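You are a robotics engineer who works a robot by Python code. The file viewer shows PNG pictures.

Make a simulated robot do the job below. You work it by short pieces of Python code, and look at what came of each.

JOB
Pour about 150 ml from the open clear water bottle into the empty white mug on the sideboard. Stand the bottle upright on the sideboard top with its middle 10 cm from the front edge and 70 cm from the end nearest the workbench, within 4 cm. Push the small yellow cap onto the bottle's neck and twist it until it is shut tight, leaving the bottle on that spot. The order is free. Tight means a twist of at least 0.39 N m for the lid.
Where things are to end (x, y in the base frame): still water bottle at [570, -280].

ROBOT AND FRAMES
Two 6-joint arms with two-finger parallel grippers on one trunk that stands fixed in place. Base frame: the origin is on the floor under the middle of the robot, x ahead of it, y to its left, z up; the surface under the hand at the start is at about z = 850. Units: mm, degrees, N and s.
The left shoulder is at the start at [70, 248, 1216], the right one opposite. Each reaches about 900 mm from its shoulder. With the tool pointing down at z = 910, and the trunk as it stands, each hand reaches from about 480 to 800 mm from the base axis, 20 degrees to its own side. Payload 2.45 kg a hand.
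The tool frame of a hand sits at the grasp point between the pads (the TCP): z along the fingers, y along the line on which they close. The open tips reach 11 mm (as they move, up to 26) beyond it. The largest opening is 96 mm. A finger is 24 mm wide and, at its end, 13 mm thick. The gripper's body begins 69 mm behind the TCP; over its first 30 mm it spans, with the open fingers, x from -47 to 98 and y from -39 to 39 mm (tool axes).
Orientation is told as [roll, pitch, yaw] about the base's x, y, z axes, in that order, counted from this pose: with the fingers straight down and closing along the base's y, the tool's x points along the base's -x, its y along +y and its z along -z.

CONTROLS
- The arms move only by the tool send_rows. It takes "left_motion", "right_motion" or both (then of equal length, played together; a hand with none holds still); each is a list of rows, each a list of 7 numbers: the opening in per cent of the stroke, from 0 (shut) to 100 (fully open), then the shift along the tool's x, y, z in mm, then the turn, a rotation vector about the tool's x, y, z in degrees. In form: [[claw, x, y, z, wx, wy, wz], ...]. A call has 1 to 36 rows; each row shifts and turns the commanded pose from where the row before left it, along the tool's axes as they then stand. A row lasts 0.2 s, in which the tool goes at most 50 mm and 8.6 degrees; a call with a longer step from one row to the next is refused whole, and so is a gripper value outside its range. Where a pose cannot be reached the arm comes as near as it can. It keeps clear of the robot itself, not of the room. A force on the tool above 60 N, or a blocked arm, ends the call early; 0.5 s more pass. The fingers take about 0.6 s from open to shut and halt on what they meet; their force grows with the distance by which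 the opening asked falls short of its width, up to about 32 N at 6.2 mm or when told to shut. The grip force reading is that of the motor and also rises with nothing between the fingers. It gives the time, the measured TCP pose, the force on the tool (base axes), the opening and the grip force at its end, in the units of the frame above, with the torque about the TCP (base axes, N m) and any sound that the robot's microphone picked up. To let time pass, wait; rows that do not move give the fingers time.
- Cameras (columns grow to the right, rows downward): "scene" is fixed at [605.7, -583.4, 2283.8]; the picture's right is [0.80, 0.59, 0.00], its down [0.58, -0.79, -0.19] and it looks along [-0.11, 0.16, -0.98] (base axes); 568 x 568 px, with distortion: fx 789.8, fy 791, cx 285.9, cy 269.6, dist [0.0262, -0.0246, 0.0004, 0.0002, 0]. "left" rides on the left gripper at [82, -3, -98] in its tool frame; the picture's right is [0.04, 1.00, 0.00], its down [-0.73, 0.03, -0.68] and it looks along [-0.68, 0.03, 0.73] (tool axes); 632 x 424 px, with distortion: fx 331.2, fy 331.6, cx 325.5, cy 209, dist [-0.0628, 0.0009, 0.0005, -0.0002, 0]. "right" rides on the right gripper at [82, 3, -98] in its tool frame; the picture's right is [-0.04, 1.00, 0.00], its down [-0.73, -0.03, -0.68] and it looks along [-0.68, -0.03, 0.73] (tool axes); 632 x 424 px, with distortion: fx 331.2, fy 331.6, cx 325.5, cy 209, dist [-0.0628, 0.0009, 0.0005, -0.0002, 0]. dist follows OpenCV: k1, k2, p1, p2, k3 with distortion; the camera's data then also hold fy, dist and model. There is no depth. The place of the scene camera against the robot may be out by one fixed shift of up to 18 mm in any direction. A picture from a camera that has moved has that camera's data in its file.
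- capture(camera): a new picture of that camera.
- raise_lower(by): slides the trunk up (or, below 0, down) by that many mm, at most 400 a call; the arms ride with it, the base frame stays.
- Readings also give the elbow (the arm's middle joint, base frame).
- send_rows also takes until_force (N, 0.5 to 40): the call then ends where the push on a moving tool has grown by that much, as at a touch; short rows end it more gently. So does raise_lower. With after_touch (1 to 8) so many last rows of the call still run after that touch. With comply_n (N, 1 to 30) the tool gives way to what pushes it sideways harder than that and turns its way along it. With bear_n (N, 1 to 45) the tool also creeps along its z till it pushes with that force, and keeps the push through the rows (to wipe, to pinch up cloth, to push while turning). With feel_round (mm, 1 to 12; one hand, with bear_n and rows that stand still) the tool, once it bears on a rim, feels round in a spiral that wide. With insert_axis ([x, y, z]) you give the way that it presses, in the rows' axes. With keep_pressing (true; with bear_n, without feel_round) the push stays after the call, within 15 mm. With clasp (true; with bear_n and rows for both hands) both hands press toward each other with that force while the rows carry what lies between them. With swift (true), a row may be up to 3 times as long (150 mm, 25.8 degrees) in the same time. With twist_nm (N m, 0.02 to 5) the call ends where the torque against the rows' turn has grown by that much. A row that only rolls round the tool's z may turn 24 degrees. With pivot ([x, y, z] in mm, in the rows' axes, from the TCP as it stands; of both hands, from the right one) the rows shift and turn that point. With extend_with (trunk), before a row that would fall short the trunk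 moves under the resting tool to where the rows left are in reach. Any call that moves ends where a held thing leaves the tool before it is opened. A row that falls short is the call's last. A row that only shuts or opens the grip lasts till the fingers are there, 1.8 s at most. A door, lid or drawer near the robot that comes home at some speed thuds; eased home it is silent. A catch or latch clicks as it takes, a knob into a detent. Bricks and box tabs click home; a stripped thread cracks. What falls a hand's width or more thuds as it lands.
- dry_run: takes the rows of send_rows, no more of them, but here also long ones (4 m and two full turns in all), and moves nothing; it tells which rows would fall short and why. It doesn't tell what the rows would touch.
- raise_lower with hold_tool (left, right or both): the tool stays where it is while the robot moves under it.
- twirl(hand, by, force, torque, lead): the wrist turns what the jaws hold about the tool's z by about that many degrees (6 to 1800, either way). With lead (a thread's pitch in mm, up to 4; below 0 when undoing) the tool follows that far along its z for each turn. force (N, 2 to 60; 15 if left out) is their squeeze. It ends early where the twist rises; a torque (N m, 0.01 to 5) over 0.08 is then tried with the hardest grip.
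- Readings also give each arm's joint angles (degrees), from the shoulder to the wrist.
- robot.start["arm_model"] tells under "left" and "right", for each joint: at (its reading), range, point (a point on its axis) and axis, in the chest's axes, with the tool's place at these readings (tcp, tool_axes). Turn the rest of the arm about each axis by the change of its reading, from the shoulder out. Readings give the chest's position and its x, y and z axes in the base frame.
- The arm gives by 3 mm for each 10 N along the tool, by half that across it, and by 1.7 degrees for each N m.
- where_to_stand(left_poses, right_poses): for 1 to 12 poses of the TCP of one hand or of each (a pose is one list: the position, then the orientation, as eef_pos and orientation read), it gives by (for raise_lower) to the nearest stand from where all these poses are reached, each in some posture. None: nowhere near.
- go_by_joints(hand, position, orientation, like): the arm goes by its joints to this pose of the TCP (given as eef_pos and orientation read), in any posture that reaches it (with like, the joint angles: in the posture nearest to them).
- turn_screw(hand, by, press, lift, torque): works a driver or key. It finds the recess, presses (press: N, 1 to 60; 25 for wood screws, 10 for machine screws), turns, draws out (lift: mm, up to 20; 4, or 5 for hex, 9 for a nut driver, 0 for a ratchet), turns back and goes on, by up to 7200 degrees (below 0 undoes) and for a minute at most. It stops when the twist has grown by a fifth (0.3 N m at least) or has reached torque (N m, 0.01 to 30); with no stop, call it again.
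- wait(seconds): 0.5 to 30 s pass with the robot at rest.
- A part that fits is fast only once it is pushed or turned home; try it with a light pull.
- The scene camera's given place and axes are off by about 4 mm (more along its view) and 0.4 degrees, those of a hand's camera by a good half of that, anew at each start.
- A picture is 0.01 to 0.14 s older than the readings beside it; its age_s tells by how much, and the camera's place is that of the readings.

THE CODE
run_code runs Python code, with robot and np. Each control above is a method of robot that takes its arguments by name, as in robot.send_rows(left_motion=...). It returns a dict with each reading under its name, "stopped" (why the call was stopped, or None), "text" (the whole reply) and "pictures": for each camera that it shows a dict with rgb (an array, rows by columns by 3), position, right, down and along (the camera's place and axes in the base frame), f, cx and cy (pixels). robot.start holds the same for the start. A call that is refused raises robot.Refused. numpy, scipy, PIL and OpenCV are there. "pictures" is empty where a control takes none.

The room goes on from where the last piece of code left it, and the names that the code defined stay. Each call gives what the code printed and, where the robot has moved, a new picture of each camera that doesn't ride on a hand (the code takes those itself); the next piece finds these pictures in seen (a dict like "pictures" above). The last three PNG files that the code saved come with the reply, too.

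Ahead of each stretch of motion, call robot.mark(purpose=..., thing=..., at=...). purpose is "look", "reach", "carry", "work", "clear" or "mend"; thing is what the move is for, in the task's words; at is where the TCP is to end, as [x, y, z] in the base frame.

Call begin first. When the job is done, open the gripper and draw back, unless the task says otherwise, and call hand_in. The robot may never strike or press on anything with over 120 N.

Request:
begin()

```text
The code runs in /workdir/runs/start0.
t: 0.0
left_eef_pos: [679.4, 248.4, 1187.9]
left_orientation: [0.1, 0.1, 0.0]
left_contact_force: [-0.4, -0.3, -0.2]
left_ft_torque: [-0.03, 0.01, -0.01]
left_grip_width: 95.9
left_grasp_force: 0.2
left_joint angles: [133.1, 0.0, 0.0, 58.3, 0.0, -74.5, 0.0]
left_elbow: [365.2, 247.3, 1448.5]
right_eef_pos: [562.7, -248.3, 1188.4]
right_orientation: [0.0, 0.1, 0.0]
right_contact_force: [0.2, 0.3, -0.4]
right_ft_torque: [-0.02, 0.01, -0.01]
right_grip_width: 95.9
right_grasp_force: 0.1
right_joint angles: [151.8, 0.0, 0.0, 92.8, 0.0, -58.8, 0.0]
right_elbow: [276.5, -248.3, 1532.6]
trunk travel left (down, up): [-700.0, 140.0]
chest position: [4.1, -0.9, 1215.4]
chest axes: [[1.0, 0.0, -0.0043], [0.0, 1.0, 0.0], [0.0043, 0.0, 1.0]]
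at 0 s; pictures: scene
```

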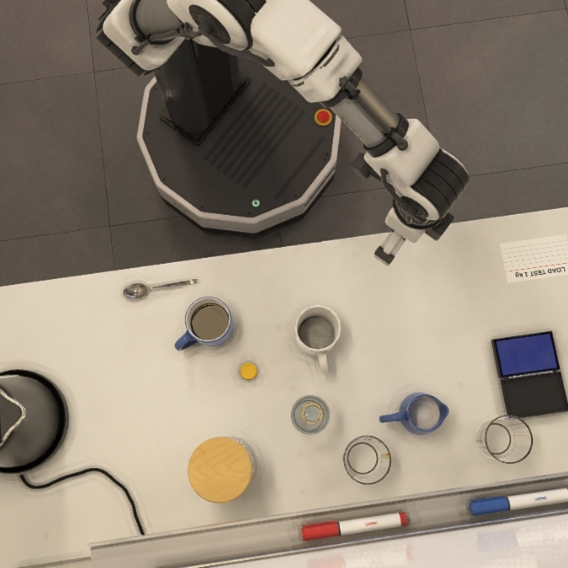

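```python
import numpy as np, cv2, json
from PIL import Image
print(robot.start.keys())
for k,v in robot.start.items():
    if k not in ('pictures',): print(k, v)
P0=robot.start['pictures']
for k,v in P0.items(): print(k,{a:b for a,b in v.items() if a!='rgb'})
im=Image.fromarray(P0['scene']['rgb']); im.resize((1420,1420),Image.LANCZOS).save('s0.png')
L0=robot.capture(camera='left'); R0=robot.capture(camera='right')
print(L0.keys())
for n,c in (('left',L0),('right',R0)):
    p=c['pictures'][n]; print({a:b for a,b in p.items() if a!='rgb'})
    Image.fromarray(p['rgb']).resize((1264,848),Image.LANCZOS).save(n+'0.png')
```

```text
dict_keys(['stopped', 'text', 't', 'left_eef_pos', 'left_orientation', 'left_contact_force', 'left_ft_torque', 'left_grip_width', 'left_grasp_force', 'left_joint angles', 'left_elbow', 'right_eef_pos', 'right_orientation', 'right_contact_force', 'right_ft_torque', 'right_grip_width', 'right_grasp_force', 'right_joint angles', 'right_elbow', 'trunk travel left (down, up)', 'chest position', 'chest axes', 'pictures', 'arm_model'])
stopped None
text t: 0.0
left_eef_pos: [679.4, 248.4, 1187.9]
left_orientation: [0.1, 0.1, 0.0]
left_contact_force: [-0.4, -0.3, -0.2]
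left_ft_torque: [-0.03, 0.01, -0.01]
left_grip_width: 95.9
left_grasp_force: 0.2
left_joint angles: [133.1, 0.0, 0.0, 58.3, 0.0, -74.5, 0.0]
left_elbow: [365.2, 247.3, 1448.5]
right_eef_pos: [562.7, -248.3, 1188.4]
right_orientation: [0.0, 0.1, 0.0]
right_contact_force: [0.2, 0.3, -0.4]
right_ft_torque: [-0.02, 0.01, -0.01]
right_grip_width: 95.9
right_grasp_force: 0.1
right_joint angles: [151.8, 0.0, 0.0, 92.8, 0.0, -58.8, 0.0]
right_elbow: [276.5, -248.3, 1532.6]
trunk travel left (down, up): [-700.0, 140.0]
chest position: [4.1, -0.9, 1215.4]
chest axes: [[1.0, 0.0, -0.0043], [0.0, 1.0, 0.0], [0.0043, 0.0, 1.0]]
t 0.0
left_eef_pos [679.4, 248.4, 1187.9]
left_orientation [0.1, 0.1, 0.0]
left_contact_force [-0.4, -0.3, -0.2]
left_ft_torque [-0.03, 0.01, -0.01]
left_grip_width 95.9
left_grasp_force 0.2
left_joint angles [133.1, 0.0, 0.0, 58.3, 0.0, -74.5, 0.0]
left_elbow [365.2, 247.3, 1448.5]
right_eef_pos [562.7, -248.3, 1188.4]
right_orientation [0.0, 0.1, 0.0]
right_contact_force [0.2, 0.3, -0.4]
right_ft_torque [-0.02, 0.01, -0.01]
right_grip_width 95.9
right_grasp_force 0.1
right_joint angles [151.8, 0.0, 0.0, 92.8, 0.0, -58.8, 0.0]
right_elbow [276.5, -248.3, 1532.6]
trunk travel left (down, up) [-700.0, 140.0]
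chest position [4.1, -0.9, 1215.4]
chest axes [[1.0, 0.0, -0.0043], [0.0, 1.0, 0.0], [0.0043, 0.0, 1.0]]
arm_model {'left': {'at': [133.07, 0.01, 0.0, 58.35, 0.01, -74.54, 0.01], 'range': [[-66.0, 170.0], [-23.0, 147.0], [0.0, 0.0], [2.0, 144.0], [-164.0, 164.0], [-115.0, 115.0], [-172.0, 172.0]], 'point': [[64.8, 175.9, 0.5], [64.8, 248.3, 0.5], [146.8, 248.3, 77.9], [359.4, 248.3, 235.8], [463.7, 248.3, 239.9], [668.0, 248.3, 185.0], [668.5, 248.3, 130.0]], 'axis': [[0.0, -1.0, 0.0], [-0.686, 0.0, 0.7276], [0.0, 0.0, 0.0], [-0.0001, 1.0, -0.0001], [-0.9658, -0.0001, 0.2594], [0.0002, -1.0, 0.0003], [-0.0075, 0.0003, 1.0]], 'slides': [False, False, False, False, False, False, False], 'tcp': [669.6, 248.3, -21.6], 'tool_axes': [[-1.0, -0.0004, -0.0075], [-0.0004, 1.0, -0.0003], [0.0075, -0.0003, -1.0]]}, 'right': {'at': [151.76, 0.01, 0.0, 92.79, -0.01, -58.78, 0.0], 'range': [[-66.0, 170.0], [-23.0, 147.0], [0.0, 0.0], [2.0, 144.0], [-164.0, 164.0], [-115.0, 115.0], [-172.0, 172.0]], 'point': [[64.8, -175.9, 0.5], [64.8, -248.2, 0.5], [117.7, -248.2, 100.1], [268.5, -248.2, 317.8], [369.9, -248.2, 293.5], [551.7, -248.2, 185.2], [552.2, -248.2, 130.2]], 'axis': [[0.0, -1.0, 0.0], [0.883, 0.0, -0.4694], [0.0, 0.0, 0.0], [0.0, 1.0, 0.0001], [0.8591, 0.0, -0.5117], [0.0, -1.0, 0.0], [0.0078, 0.0, -1.0]], 'slides': [False, False, False, False, False, False, False], 'tcp': [553.3, -248.2, -21.4], 'tool_axes': [[-1.0, 0.0, -0.0078], [0.0, 1.0, 0.0], [0.0078, 0.0, -1.0]]}}
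scene {'position': array([ 605.7, -583.4, 2283.8]), 'right': array([0.8048, 0.5935, 0.    ]), 'down': array([ 0.5824, -0.7896, -0.1932]), 'along': array([-0.1147,  0.1555, -0.9812]), 'f': 789.8, 'cx': 285.9, 'cy': 269.6, 'fy': 791.0, 'dist': array([ 0.0262, -0.0246,  0.0004,  0.0002,  0.    ]), 'model': 'radial', 'age_s': 0.098}
right {'position': array([ 482.4, -244. , 1285.4]), 'right': array([ 0.041 ,  0.9992, -0.0011]), 'down': array([ 0.7338, -0.0294,  0.6788]), 'along': array([ 0.6782, -0.0287, -0.7344]), 'f': 331.2, 'cx': 325.5, 'cy': 209.0, 'fy': 331.6, 'dist': array([-0.0628,  0.0009,  0.0005, -0.0002,  0.    ]), 'model': 'radial', 'age_s': 0.052}
left {'position': array([ 597.8,  244. , 1284.9]), 'right': array([-0.041 ,  0.9992, -0.0012]), 'down': array([0.7348, 0.0311, 0.6775]), 'along': array([ 0.677 ,  0.0269, -0.7355]), 'f': 331.2, 'cx': 325.5, 'cy': 209.0, 'fy': 331.6, 'dist': array([-0.0628,  0.0009,  0.0005, -0.0002,  0.    ]), 'model': 'radial', 'age_s': 0.048}
dict_keys(['stopped', 'text', 'taken', 'pictures'])
{'position': array([ 597.8,  244. , 1284.9]), 'right': array([-0.041 ,  0.9992, -0.0012]), 'down': array([0.7348, 0.0311, 0.6775]), 'along': array([ 0.677 ,  0.0269, -0.7355]), 'f': 331.2, 'cx': 325.5, 'cy': 209.0, 'fy': 331.6, 'dist': array([-0.0628,  0.0009,  0.0005, -0.0002,  0.    ]), 'model': 'radial', 'age_s': 0.048}
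{'position': array([ 482.4, -244. , 1285.4]), 'right': array([ 0.041 ,  0.9992, -0.0011]), 'down': array([ 0.7338, -0.0294,  0.6788]), 'along': array([ 0.6782, -0.0287, -0.7344]), 'f': 331.2, 'cx': 325.5, 'cy': 209.0, 'fy': 331.6, 'dist': array([-0.0628,  0.0009,  0.0005, -0.0002,  0.    ]), 'model': 'radial', 'age_s': 0.052}
at 0 s; pictures: s0.png, left0.png, right0.png
```

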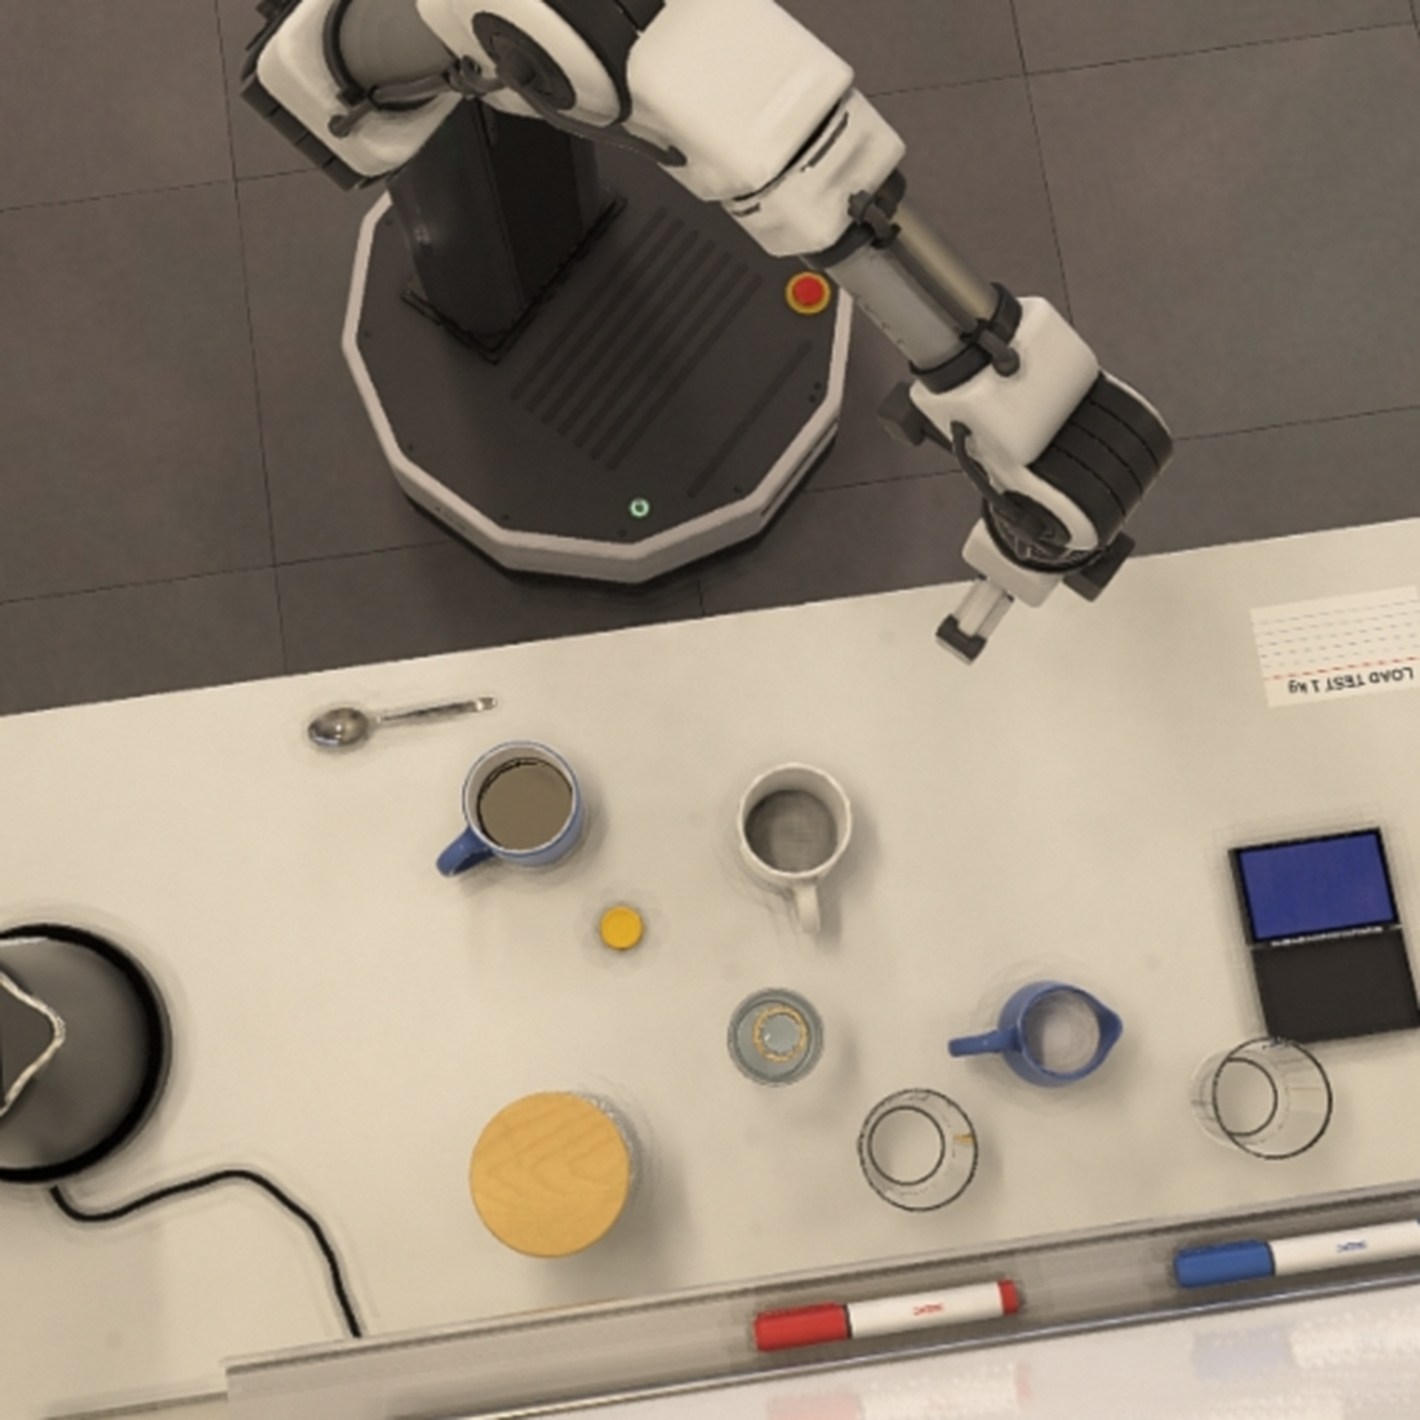

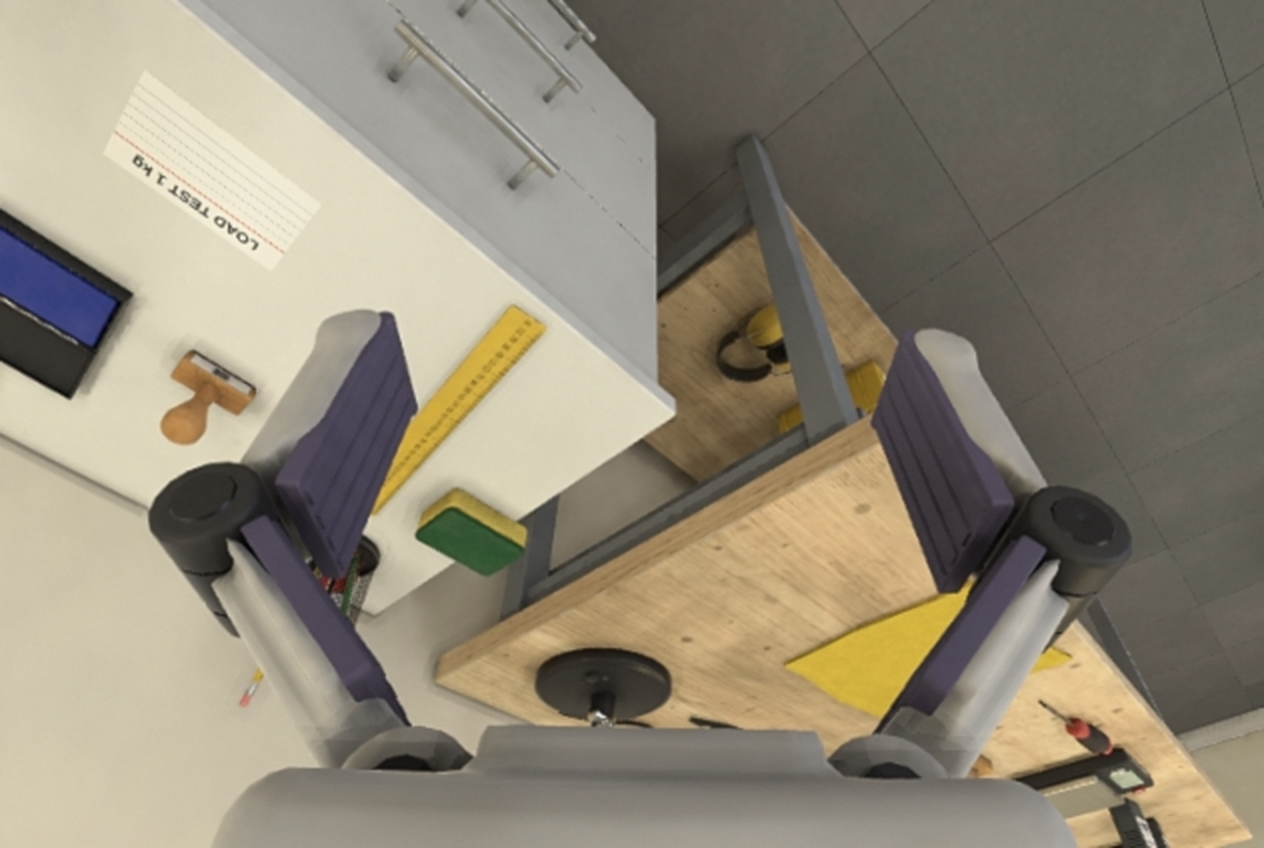

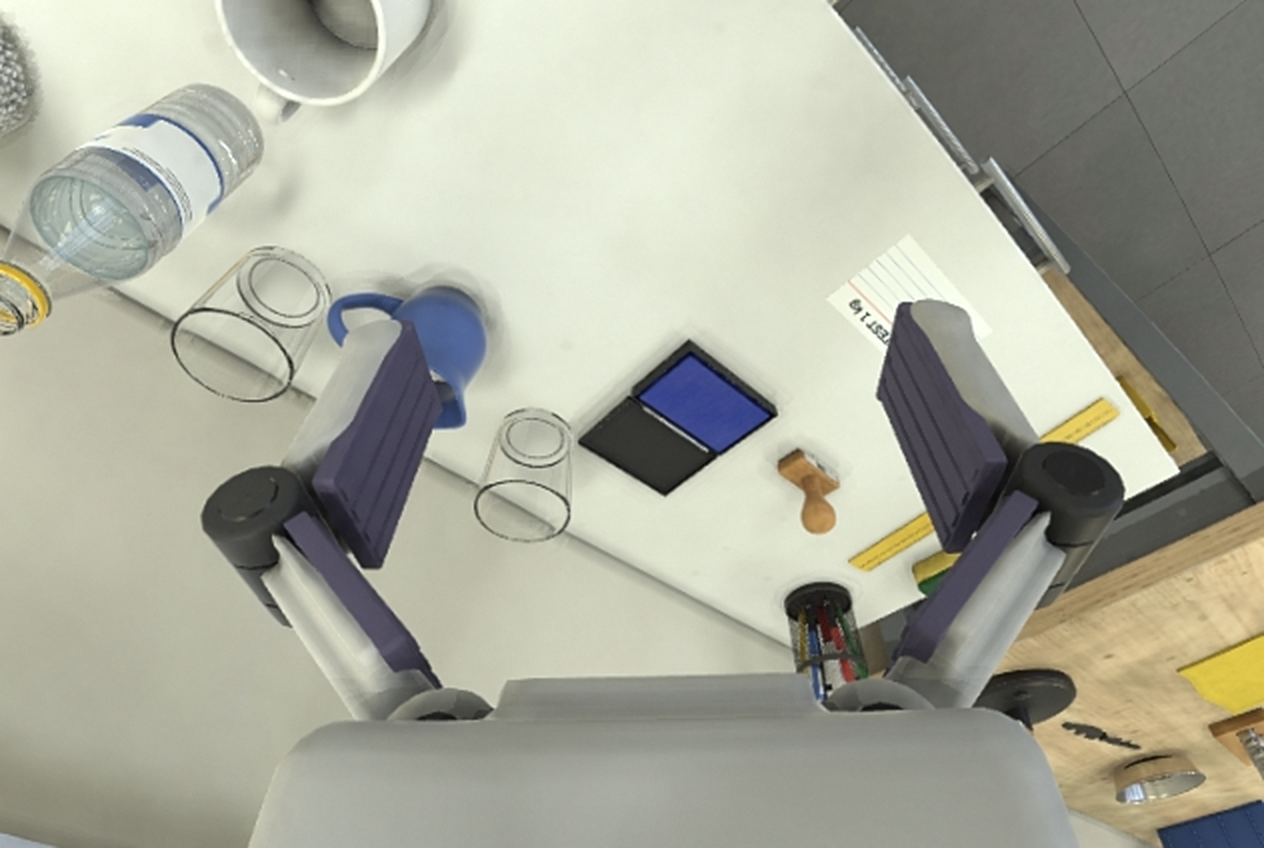

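```python
from scipy.spatial.transform import Rotation as Rot
def K(p): return np.array([[p['f'],0,p['cx']],[0,p['fy'],p['cy']],[0,0,1.]])
def ray(p,u,v):
    n=cv2.undistortPoints(np.array([[[u,v]]],float),K(p),np.array(p['dist'],float)).ravel()
    d=n[0]*np.array(p['right'])+n[1]*np.array(p['down'])+np.array(p['along'])
    return np.array(p['position'],float),d/np.linalg.norm(d)
def onz(p,u,v,z):
    o,d=ray(p,u,v); return o+d*(z-o[2])/d[2]
def proj(p,X):
    X=np.atleast_2d(X)-np.array(p['position'])
    c=np.stack([X@p['right'],X@p['down'],X@p['along']],1)
    uv,_=cv2.projectPoints(c.reshape(-1,1,3),np.zeros(3),np.zeros(3),K(p),np.array(p['dist'],float))
    return uv.reshape(-1,2)
def tri(*obs):
    A=np.zeros((3,3));b=np.zeros(3);rs=[]
    for p,u,v in obs:
        o,d=ray(p,u,v);M=np.eye(3)-np.outer(d,d);A+=M;b+=M@o;rs.append((o,M))
    X=np.linalg.solve(A,b)
    return X,[np.linalg.norm(M@(X-o)) for o,M in rs]
def crop(p,box,s,name,grid=None):
    im=Image.fromarray(p['rgb']).crop(box); im=im.resize((im.width*s,im.height*s),Image.BICUBIC); im.save(name); return im
np.set_printoptions(precision=1,suppress=True)
S0=P0['scene']; r0=R0['pictures']['right']; l0=L0['pictures']['left']
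f=lambda x:(x+0.5)/2.5-0.5
g=lambda x:(x+0.5)/2-0.5
for n,(u,v),z in [('edgeL',(0,716),850),('edgeR',(1419,519),850),('cap',(621,928),862),('mug rim',(794,820),945),('bottle base',(772,1035),850),('bottle neck',(780,1033),1060),('blue mug',(520,800),945),('jar',(550,1173),1000),('glass1',(906,1145),850),('jug',(1060,1035),930),('glass2',(1243,1097),850),('back',(400,1330),850),('back2',(1400,1187),850),('spoon',(400,715),850),('kettle',(40,1050),900)]:
    print(n,onz(S0,f(u),f(v),z))
print('ink corner',tri((S0,f(1381),f(828)),(r0,g(776),g(411)),(l0,g(131),g(294))))
print('paper corner',tri((S0,f(1251),f(608)),(r0,g(908),g(235)),(l0,g(144),g(70))))
print('paper corner2',tri((S0,f(1270),f(707)),(r0,g(828),g(298)),(l0,g(104),g(153))))
print('table corner',tri((r0,g(1177),g(472)),(l0,g(675),g(410))))
print('neck',tri((S0,f(780),f(1033)),(r0,g(5),g(300))))
print('glass1 rim',tri((S0,f(918),f(1150)),(r0,g(233),g(354))))
print('glass2 rim',tri((S0,f(1273),f(1098)),(r0,g(522),g(510))))
crop(S0,(220,280,400,460),7,'a.png'); crop(r0,(0,0,240,200),5,'b.png')
```

```text
edgeL [  33.1 -693.1  850. ]
edgeR [791.8  52.3 850. ]
cap [ 494.5 -546.6  862. ]
mug rim [ 552.  -420.5  945. ]
bottle base [ 625.8 -542.8  850. ]
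bottle neck [ 626.1 -544.9 1060. ]
blue mug [ 393.5 -520.4  945. ]
jar [ 561.3 -699.  1000. ]
glass1 [ 746.7 -548.2  850. ]
jug [ 780.7 -429.8  930. ]
glass2 [ 919.3 -379.3  850. ]
back [ 536.3 -857.5  850. ]
back2 [1041.3 -365.4  850. ]
spoon [ 268.9 -518.4  850. ]
kettle [ 226.3 -850.1  900. ]
ink corner (array([ 887.8, -156.1,  846.1]), [np.float64(8.123131022486008), np.float64(7.854197177841915), np.float64(5.860353995305464)])
paper corner (array([720.3, -72.5, 843.3]), [np.float64(9.793592773101077), np.float64(7.98056518950987), np.float64(4.793579722393246)])
paper corner2 (array([ 773.8, -125.6,  842.2]), [np.float64(9.568728786787505), np.float64(9.414778816459195), np.float64(4.820853225026558)])
table corner (array([993.7, 281.3, 839.7]), [np.float64(1.9320867354982192), np.float64(1.9320867354982851)])
neck (array([ 624.1, -545.3, 1041.6]), [np.float64(2.56223236709525), np.float64(2.5622323670949005)])
glass1 rim (array([ 746.4, -548.9,  921.7]), [np.float64(1.9690424753742604), np.float64(1.9690424753739202)])
glass2 rim (array([ 921.5, -376.1,  919.9]), [np.float64(1.9303019850810743), np.float64(1.9303019850810248)])
at 0 s; pictures: a.png, b.png
```

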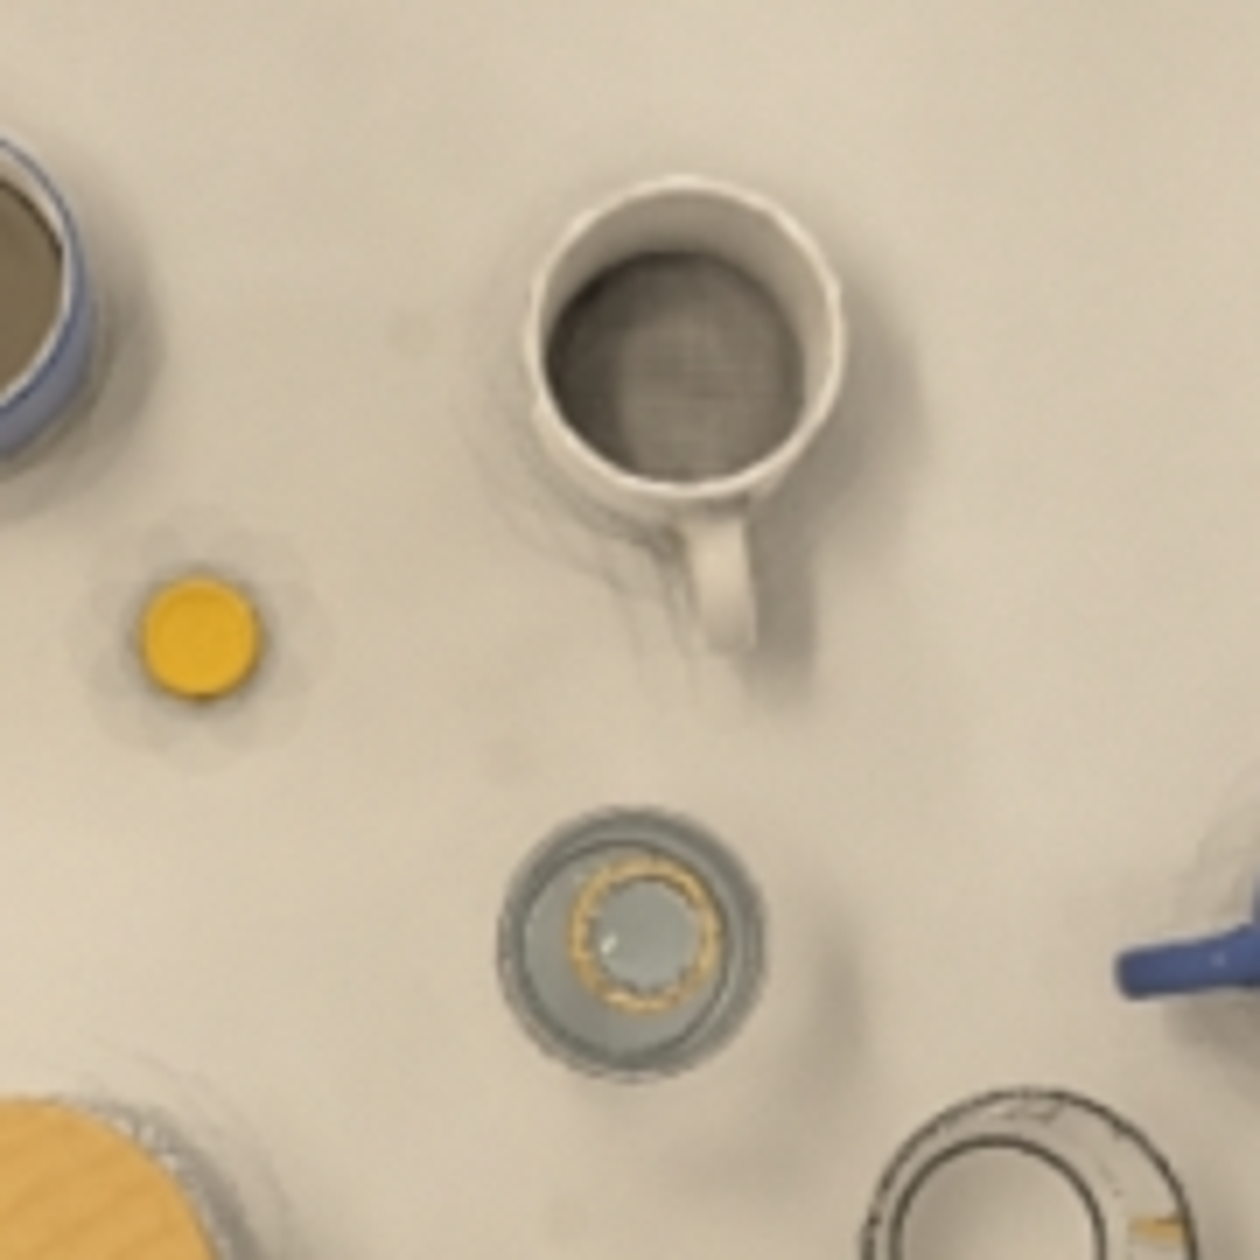

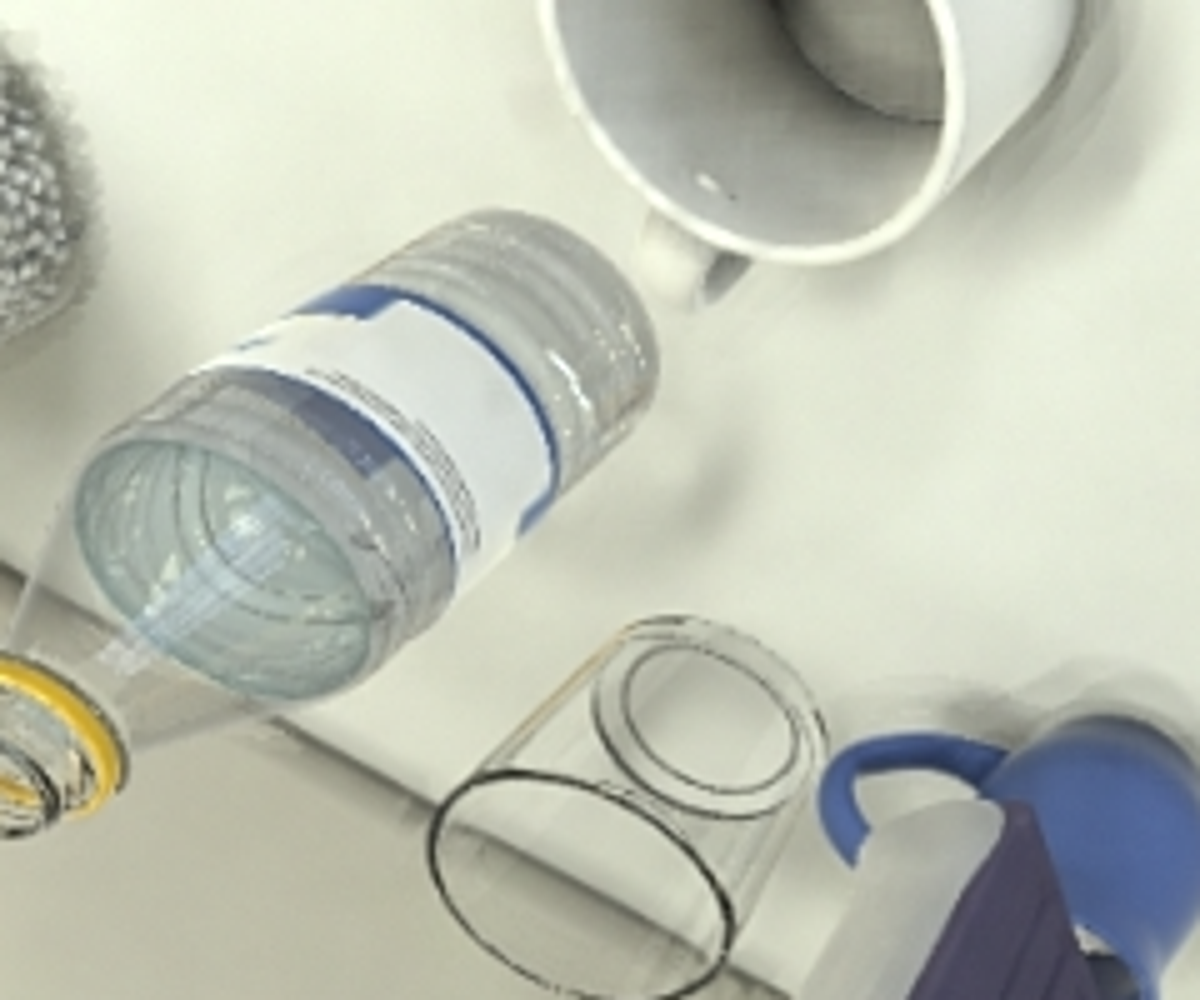

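```python
from PIL import ImageDraw
def gcrop(p,box,s,name=None,step=10,pts=None,lines=None):
    im=Image.fromarray(p['rgb']).crop(box); im=im.resize((im.width*s,im.height*s),Image.BICUBIC)
    d=ImageDraw.Draw(im)
    if step:
        for u in range((box[0]//step+1)*step,box[2],step):
            x=(u-box[0]+0.5)*s; d.line([(x,0),(x,8)],fill=(255,0,0)); d.text((x+2,8),str(u),fill=(255,0,0))
        for v in range((box[1]//step+1)*step,box[3],step):
            y=(v-box[1]+0.5)*s; d.line([(0,y),(8,y)],fill=(255,0,0)); d.text((10,y-5),str(v),fill=(255,0,0))
    if pts is not None:
        for u,v in pts:
            x=(u-box[0]+0.5)*s;y=(v-box[1]+0.5)*s; d.ellipse([x-1,y-1,x+1,y+1],fill=(255,0,0))
    if name: im.save(name)
    return im
gcrop(S0,(468,200,568,430),6,'a.png')
gcrop(r0,(280,100,510,260),6,'b.png')
gcrop(l0,(0,20,180,210),6,'c.png')
```

```text
at 0 s; pictures: a.png, b.png, c.png
```

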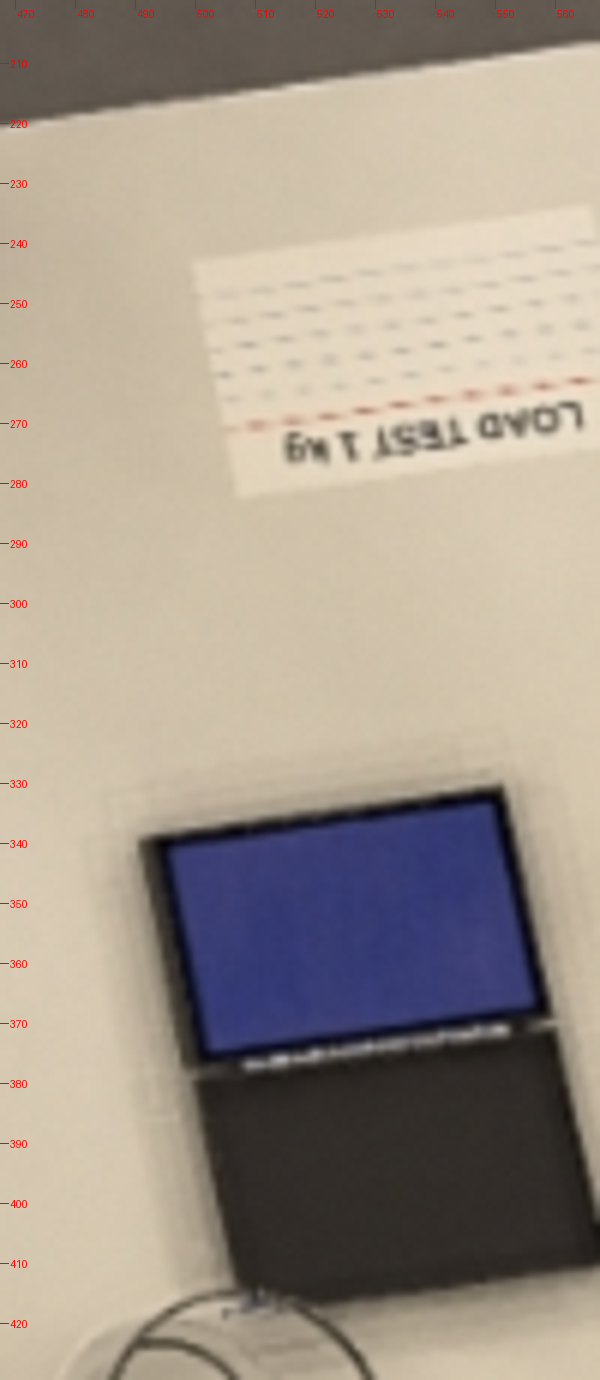

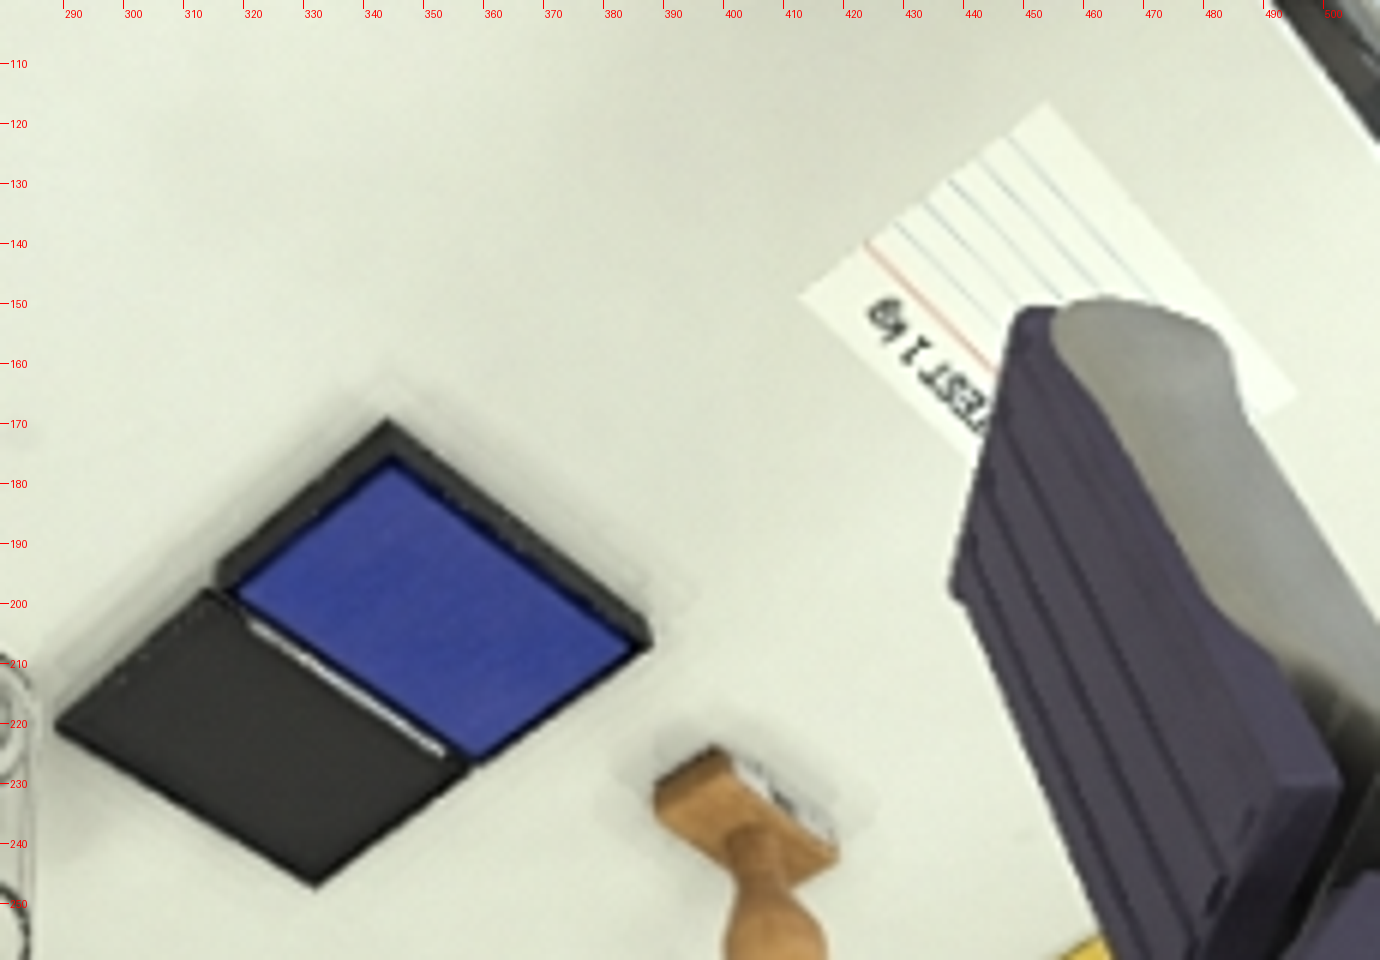

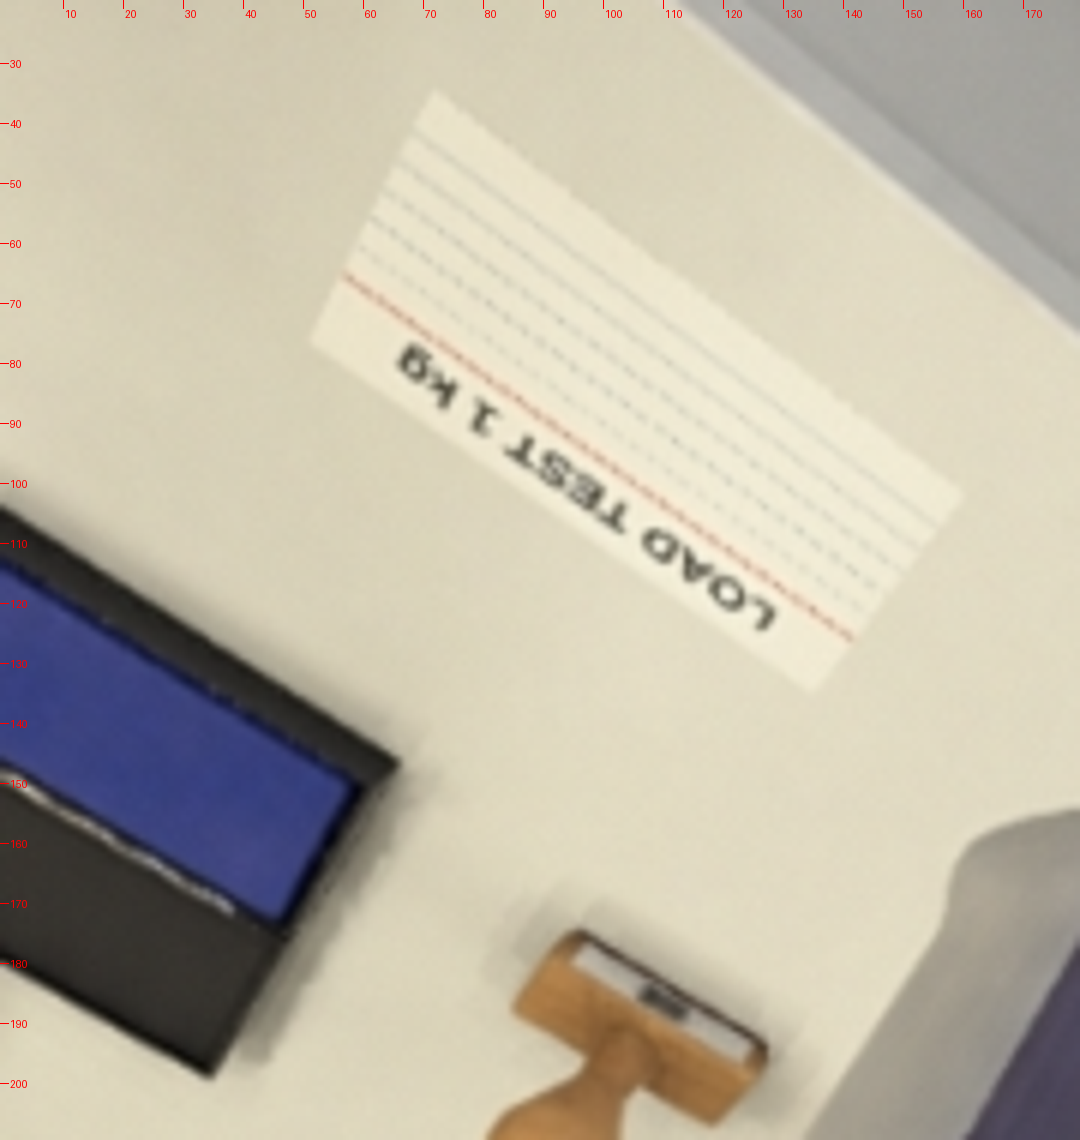

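```python
from scipy.optimize import least_squares
def cS(x,y): return (468+x/6-0.5,200+y/6-0.5)
def cR(x,y): return (280+x/6-0.5,100+y/6-0.5)
def cL(x,y): return (0+x/6-0.5,20+y/6-0.5)
obs=[ # name, on table?, S,R,L
('p1',1,cS(191,261),cR(1046,100),cL(435,88)),
('p2',1,cS(236,499),cR(796,296),cL(308,343)),
('p3',1,cS(591,204),cR(1298,394),cL(964,494)),
('b1',0,cS(496,800),cR(632,649),cL(351,785)),
('b2',0,cS(535,1004),cR(477,762),cL(275,918)),
('b3',0,cS(167,848),cR(393,461),None),
('b4',0,cS(205,1054),cR(238,594),None),
('corner',1,None,(g(1177),g(472)),(g(675),g(410))),
('g1',0,(f(918),f(1150)),(g(233),g(354)),None),
('g2',0,(f(1273),f(1098)),(g(522),g(510)),None),
]
for o in obs:
    if o[3] and o[4]: print(o[0],tri((r0,*o[3]),(l0,*o[4])))
def adj(p,d):
    q=dict(p); R=Rot.from_rotvec(np.radians(d[3:6])).as_matrix()
    q['position']=np.array(p['position'])+d[:3]
    for k in('right','down','along'): q[k]=R@np.array(p[k])
    return q
def res(x):
    cs=[adj(S0,x[0:6]),adj(r0,x[6:12]),adj(l0,x[12:18])]; zt=x[18]; X=x[19:].reshape(-1,3); r=[]
    for o,Xi in zip(obs,X):
        for c,uv in zip(cs,o[2:]):
            if uv: r+=list((proj(c,Xi)[0]-uv)/(0.4 if o[0][0] in 'pb' else 1))
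        if o[1]: r.append((Xi[2]-zt)/0.5)
    r+=list(x[0:3]/10)+list(x[3:6]/0.3)+list(x[6:9]/1.5)+list(x[9:12]/0.2)+list(x[12:15]/1.5)+list(x[15:18]/0.2)+[(zt-850)/5]
    return np.array(r)
X0=[tri(*[(c,*uv) for c,uv in zip((S0,r0,l0),o[2:]) if uv])[0] for o in obs]
sol=least_squares(res,np.r_[np.zeros(18),850,np.ravel(X0)])
np.set_printoptions(precision=2)
print(sol.x[:18].reshape(3,6),sol.x[18],sol.cost); print(sol.x[19:].reshape(-1,3))
dS=sol.x[:6]; Sc=adj(S0,dS)
for n,(u,v),z in [('edgeL',(0,716),847),('edgeR',(1419,519),847),('cap',(621,928),860),('mug rim',(794,820),940),('bottle base',(772,1035),847),('bottle neck',(780,1033),1040),('blue mug',(520,800),940),('jar',(550,1173),1000),('glass1',(906,1145),850),('jug',(1060,1035),930),('back',(400,1330),1280),('back2',(1400,1187),1280),('spoon',(400,715),850),('kettle',(40,1050),900)]:
    print(n,onz(Sc,f(u),f(v),z))
```

```text
p1 (array([712.2, -69.1, 849.9]), [np.float64(1.6622438934166053), np.float64(1.6622438934165424)])
p2 (array([ 765.7, -122.7,  850.9]), [np.float64(2.2130518957602097), np.float64(2.2130518957600516)])
p3 (array([802.5,  20.1, 848.3]), [np.float64(2.0403420070253007), np.float64(2.0403420070253624)])
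b1 (array([ 876.2, -157.8,  863.7]), [np.float64(2.5905034290109357), np.float64(2.590503429010651)])
b2 (array([ 919.6, -201.5,  864.8]), [np.float64(2.1603816855031854), np.float64(2.1603816855030917)])
corner (array([993.7, 281.3, 839.7]), [np.float64(1.9320867354982192), np.float64(1.9320867354982851)])
[[-8.2  10.15 -1.68  0.13  0.14  0.26]
 [ 0.02 -0.48  1.31  0.23 -0.16  0.03]
 [ 0.16  0.25 -1.3   0.18  0.   -0.12]] 850.2858083718761 9.287215327690769
[[ 712.78  -66.58  850.26]
 [ 766.23 -120.61  850.54]
 [ 802.43   22.38  850.22]
 [ 876.46 -155.59  864.4 ]
 [ 919.22 -199.45  865.27]
 [ 806.63 -225.08  861.99]
 [ 849.29 -269.36  864.65]
 [ 986.95  278.99  850.12]
 [ 733.92 -534.64  939.35]
 [ 902.9  -366.74  939.67]]
edgeL [  20.84 -682.38  847.  ]
edgeR [777.34  67.76 847.  ]
cap [ 482.53 -533.59  860.  ]
mug rim [ 539.49 -406.99  940.  ]
bottle base [ 613.88 -529.16  847.  ]
bottle neck [ 614.93 -531.15 1040.  ]
blue mug [ 380.97 -507.87  940.  ]
jar [ 550.51 -685.86 1000.  ]
glass1 [ 734.58 -534.04  850.  ]
jug [ 768.14 -415.9   930.  ]
back [ 547.38 -762.64 1280.  ]
back2 [ 898.61 -417.2  1280.  ]
spoon [ 257.01 -506.46  850.  ]
kettle [ 216.27 -838.19  900.  ]
at 0 s; pictures: none, as the robot has not moved
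```

```python
dR=sol.x[6:12]; dL=sol.x[12:18]; rc=adj(r0,dR)
def circ(c,r,z,n=72):
    a=np.linspace(0,2*np.pi,n,endpoint=False); return np.c_[c[0]+r*np.cos(a),c[1]+r*np.sin(a),np.full(n,z)]
def cB(x,y): return (x/5-0.5,y/5-0.5)
def cA(x,y): return (220+x/7-0.5,280+y/7-0.5)
def fitcirc(sets,x0,fixz=None):
    def r(x):
        z=x[3] if fixz is None else fixz
        return np.concatenate([[np.linalg.norm(onz(p,u,v,z)[:2]-x[:2])-x[2] for u,v in pts] for p,pts in sets]+[[0 if fixz is None else x[3]-fixz]])
    s=least_squares(r,x0); return s.x,np.abs(s.fun).max()
mugS=[cA(*q) for q in [(685,176),(845,335),(685,497),(527,335),(573,222),(797,222),(797,448),(573,448)]]
mugR=[cB(*q) for q in [(537,3),(556,80),(600,155),(680,225),(760,260),(830,266),(900,238),(950,175),(967,100),(950,5)]]
print('mug',fitcirc([(Sc,mugS),(rc,mugR)],[539,-407,40,940]))
watR=[cB(*q) for q in [(76,510),(95,460),(160,440),(240,465),(320,530),(368,620),(355,675),(300,698),(220,682),(140,632),(90,565)]]
for z in (980,990,1000,1010): print('water',fitcirc([(rc,watR)],[614,-530,30,z],z))
labR=[cB(*q) for q in [(330,287),(380,284),(440,305),(500,352),(545,420),(559,480)]]
for z in (890,900,910): print('label',fitcirc([(rc,labR)],[614,-530,30,z],z))
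botS=[cA(*q) for q in [(632,806),(768,943),(632,1082),(497,943)]]
print(fitcirc([(Sc,botS)],[614,-530,30,980],980))
ringS=[cA(*q) for q in [(645,860),(720,936),(645,1013),(569,936)]]
print(fitcirc([(Sc,ringS)],[614,-530,15,1045],1045))
capS=[cA(*q) for q in [(200,578),(260,637),(200,697),(141,637)]]
print(fitcirc([(Sc,capS)],[483,-534,15,864],864))
B=np.array([614.5,-530.5])
pts=np.vstack([proj(rc,circ(B,r,z)) for r,z in [(32,855),(32,900),(32,950),(32,990),(16,1045),(14,1062)]])
gcrop(r0,(0,20,160,190),8,'a.png',pts=pts)
gcrop(r0,(0,20,160,190),8,'b.png')
```

```text
mug (array([ 539.78, -407.3 ,   38.95,  948.61]), np.float64(0.7951490360465385))
water (array([ 620.41, -542.8 ,   29.46,  980.  ]), np.float64(0.7072154111821085))
water (array([ 615.91, -533.08,   28.5 ,  990.  ]), np.float64(0.6841570751403765))
water (array([ 611.41, -523.35,   27.54, 1000.  ]), np.float64(0.6610988518633008))
water (array([ 606.92, -513.62,   26.58, 1010.  ]), np.float64(0.638040677666794))
label (array([ 625.15, -553.92,   35.42,  890.  ]), np.float64(0.3956918835486505))
label (array([ 621.55, -546.12,   34.53,  900.  ]), np.float64(0.38571752551104765))
label (array([ 617.95, -538.32,   33.64,  910.  ]), np.float64(0.375743167946581))
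(array([ 614.65, -532.64,   31.34,  980.  ]), np.float64(0.02088449505230372))
(array([ 615.01, -531.87,   16.56, 1045.  ]), np.float64(0.05120003382889138))
(array([ 482.54, -533.16,   15.11,  864.  ]), np.float64(0.06077747031119429))
at 0 s; pictures: a.png, b.png
```

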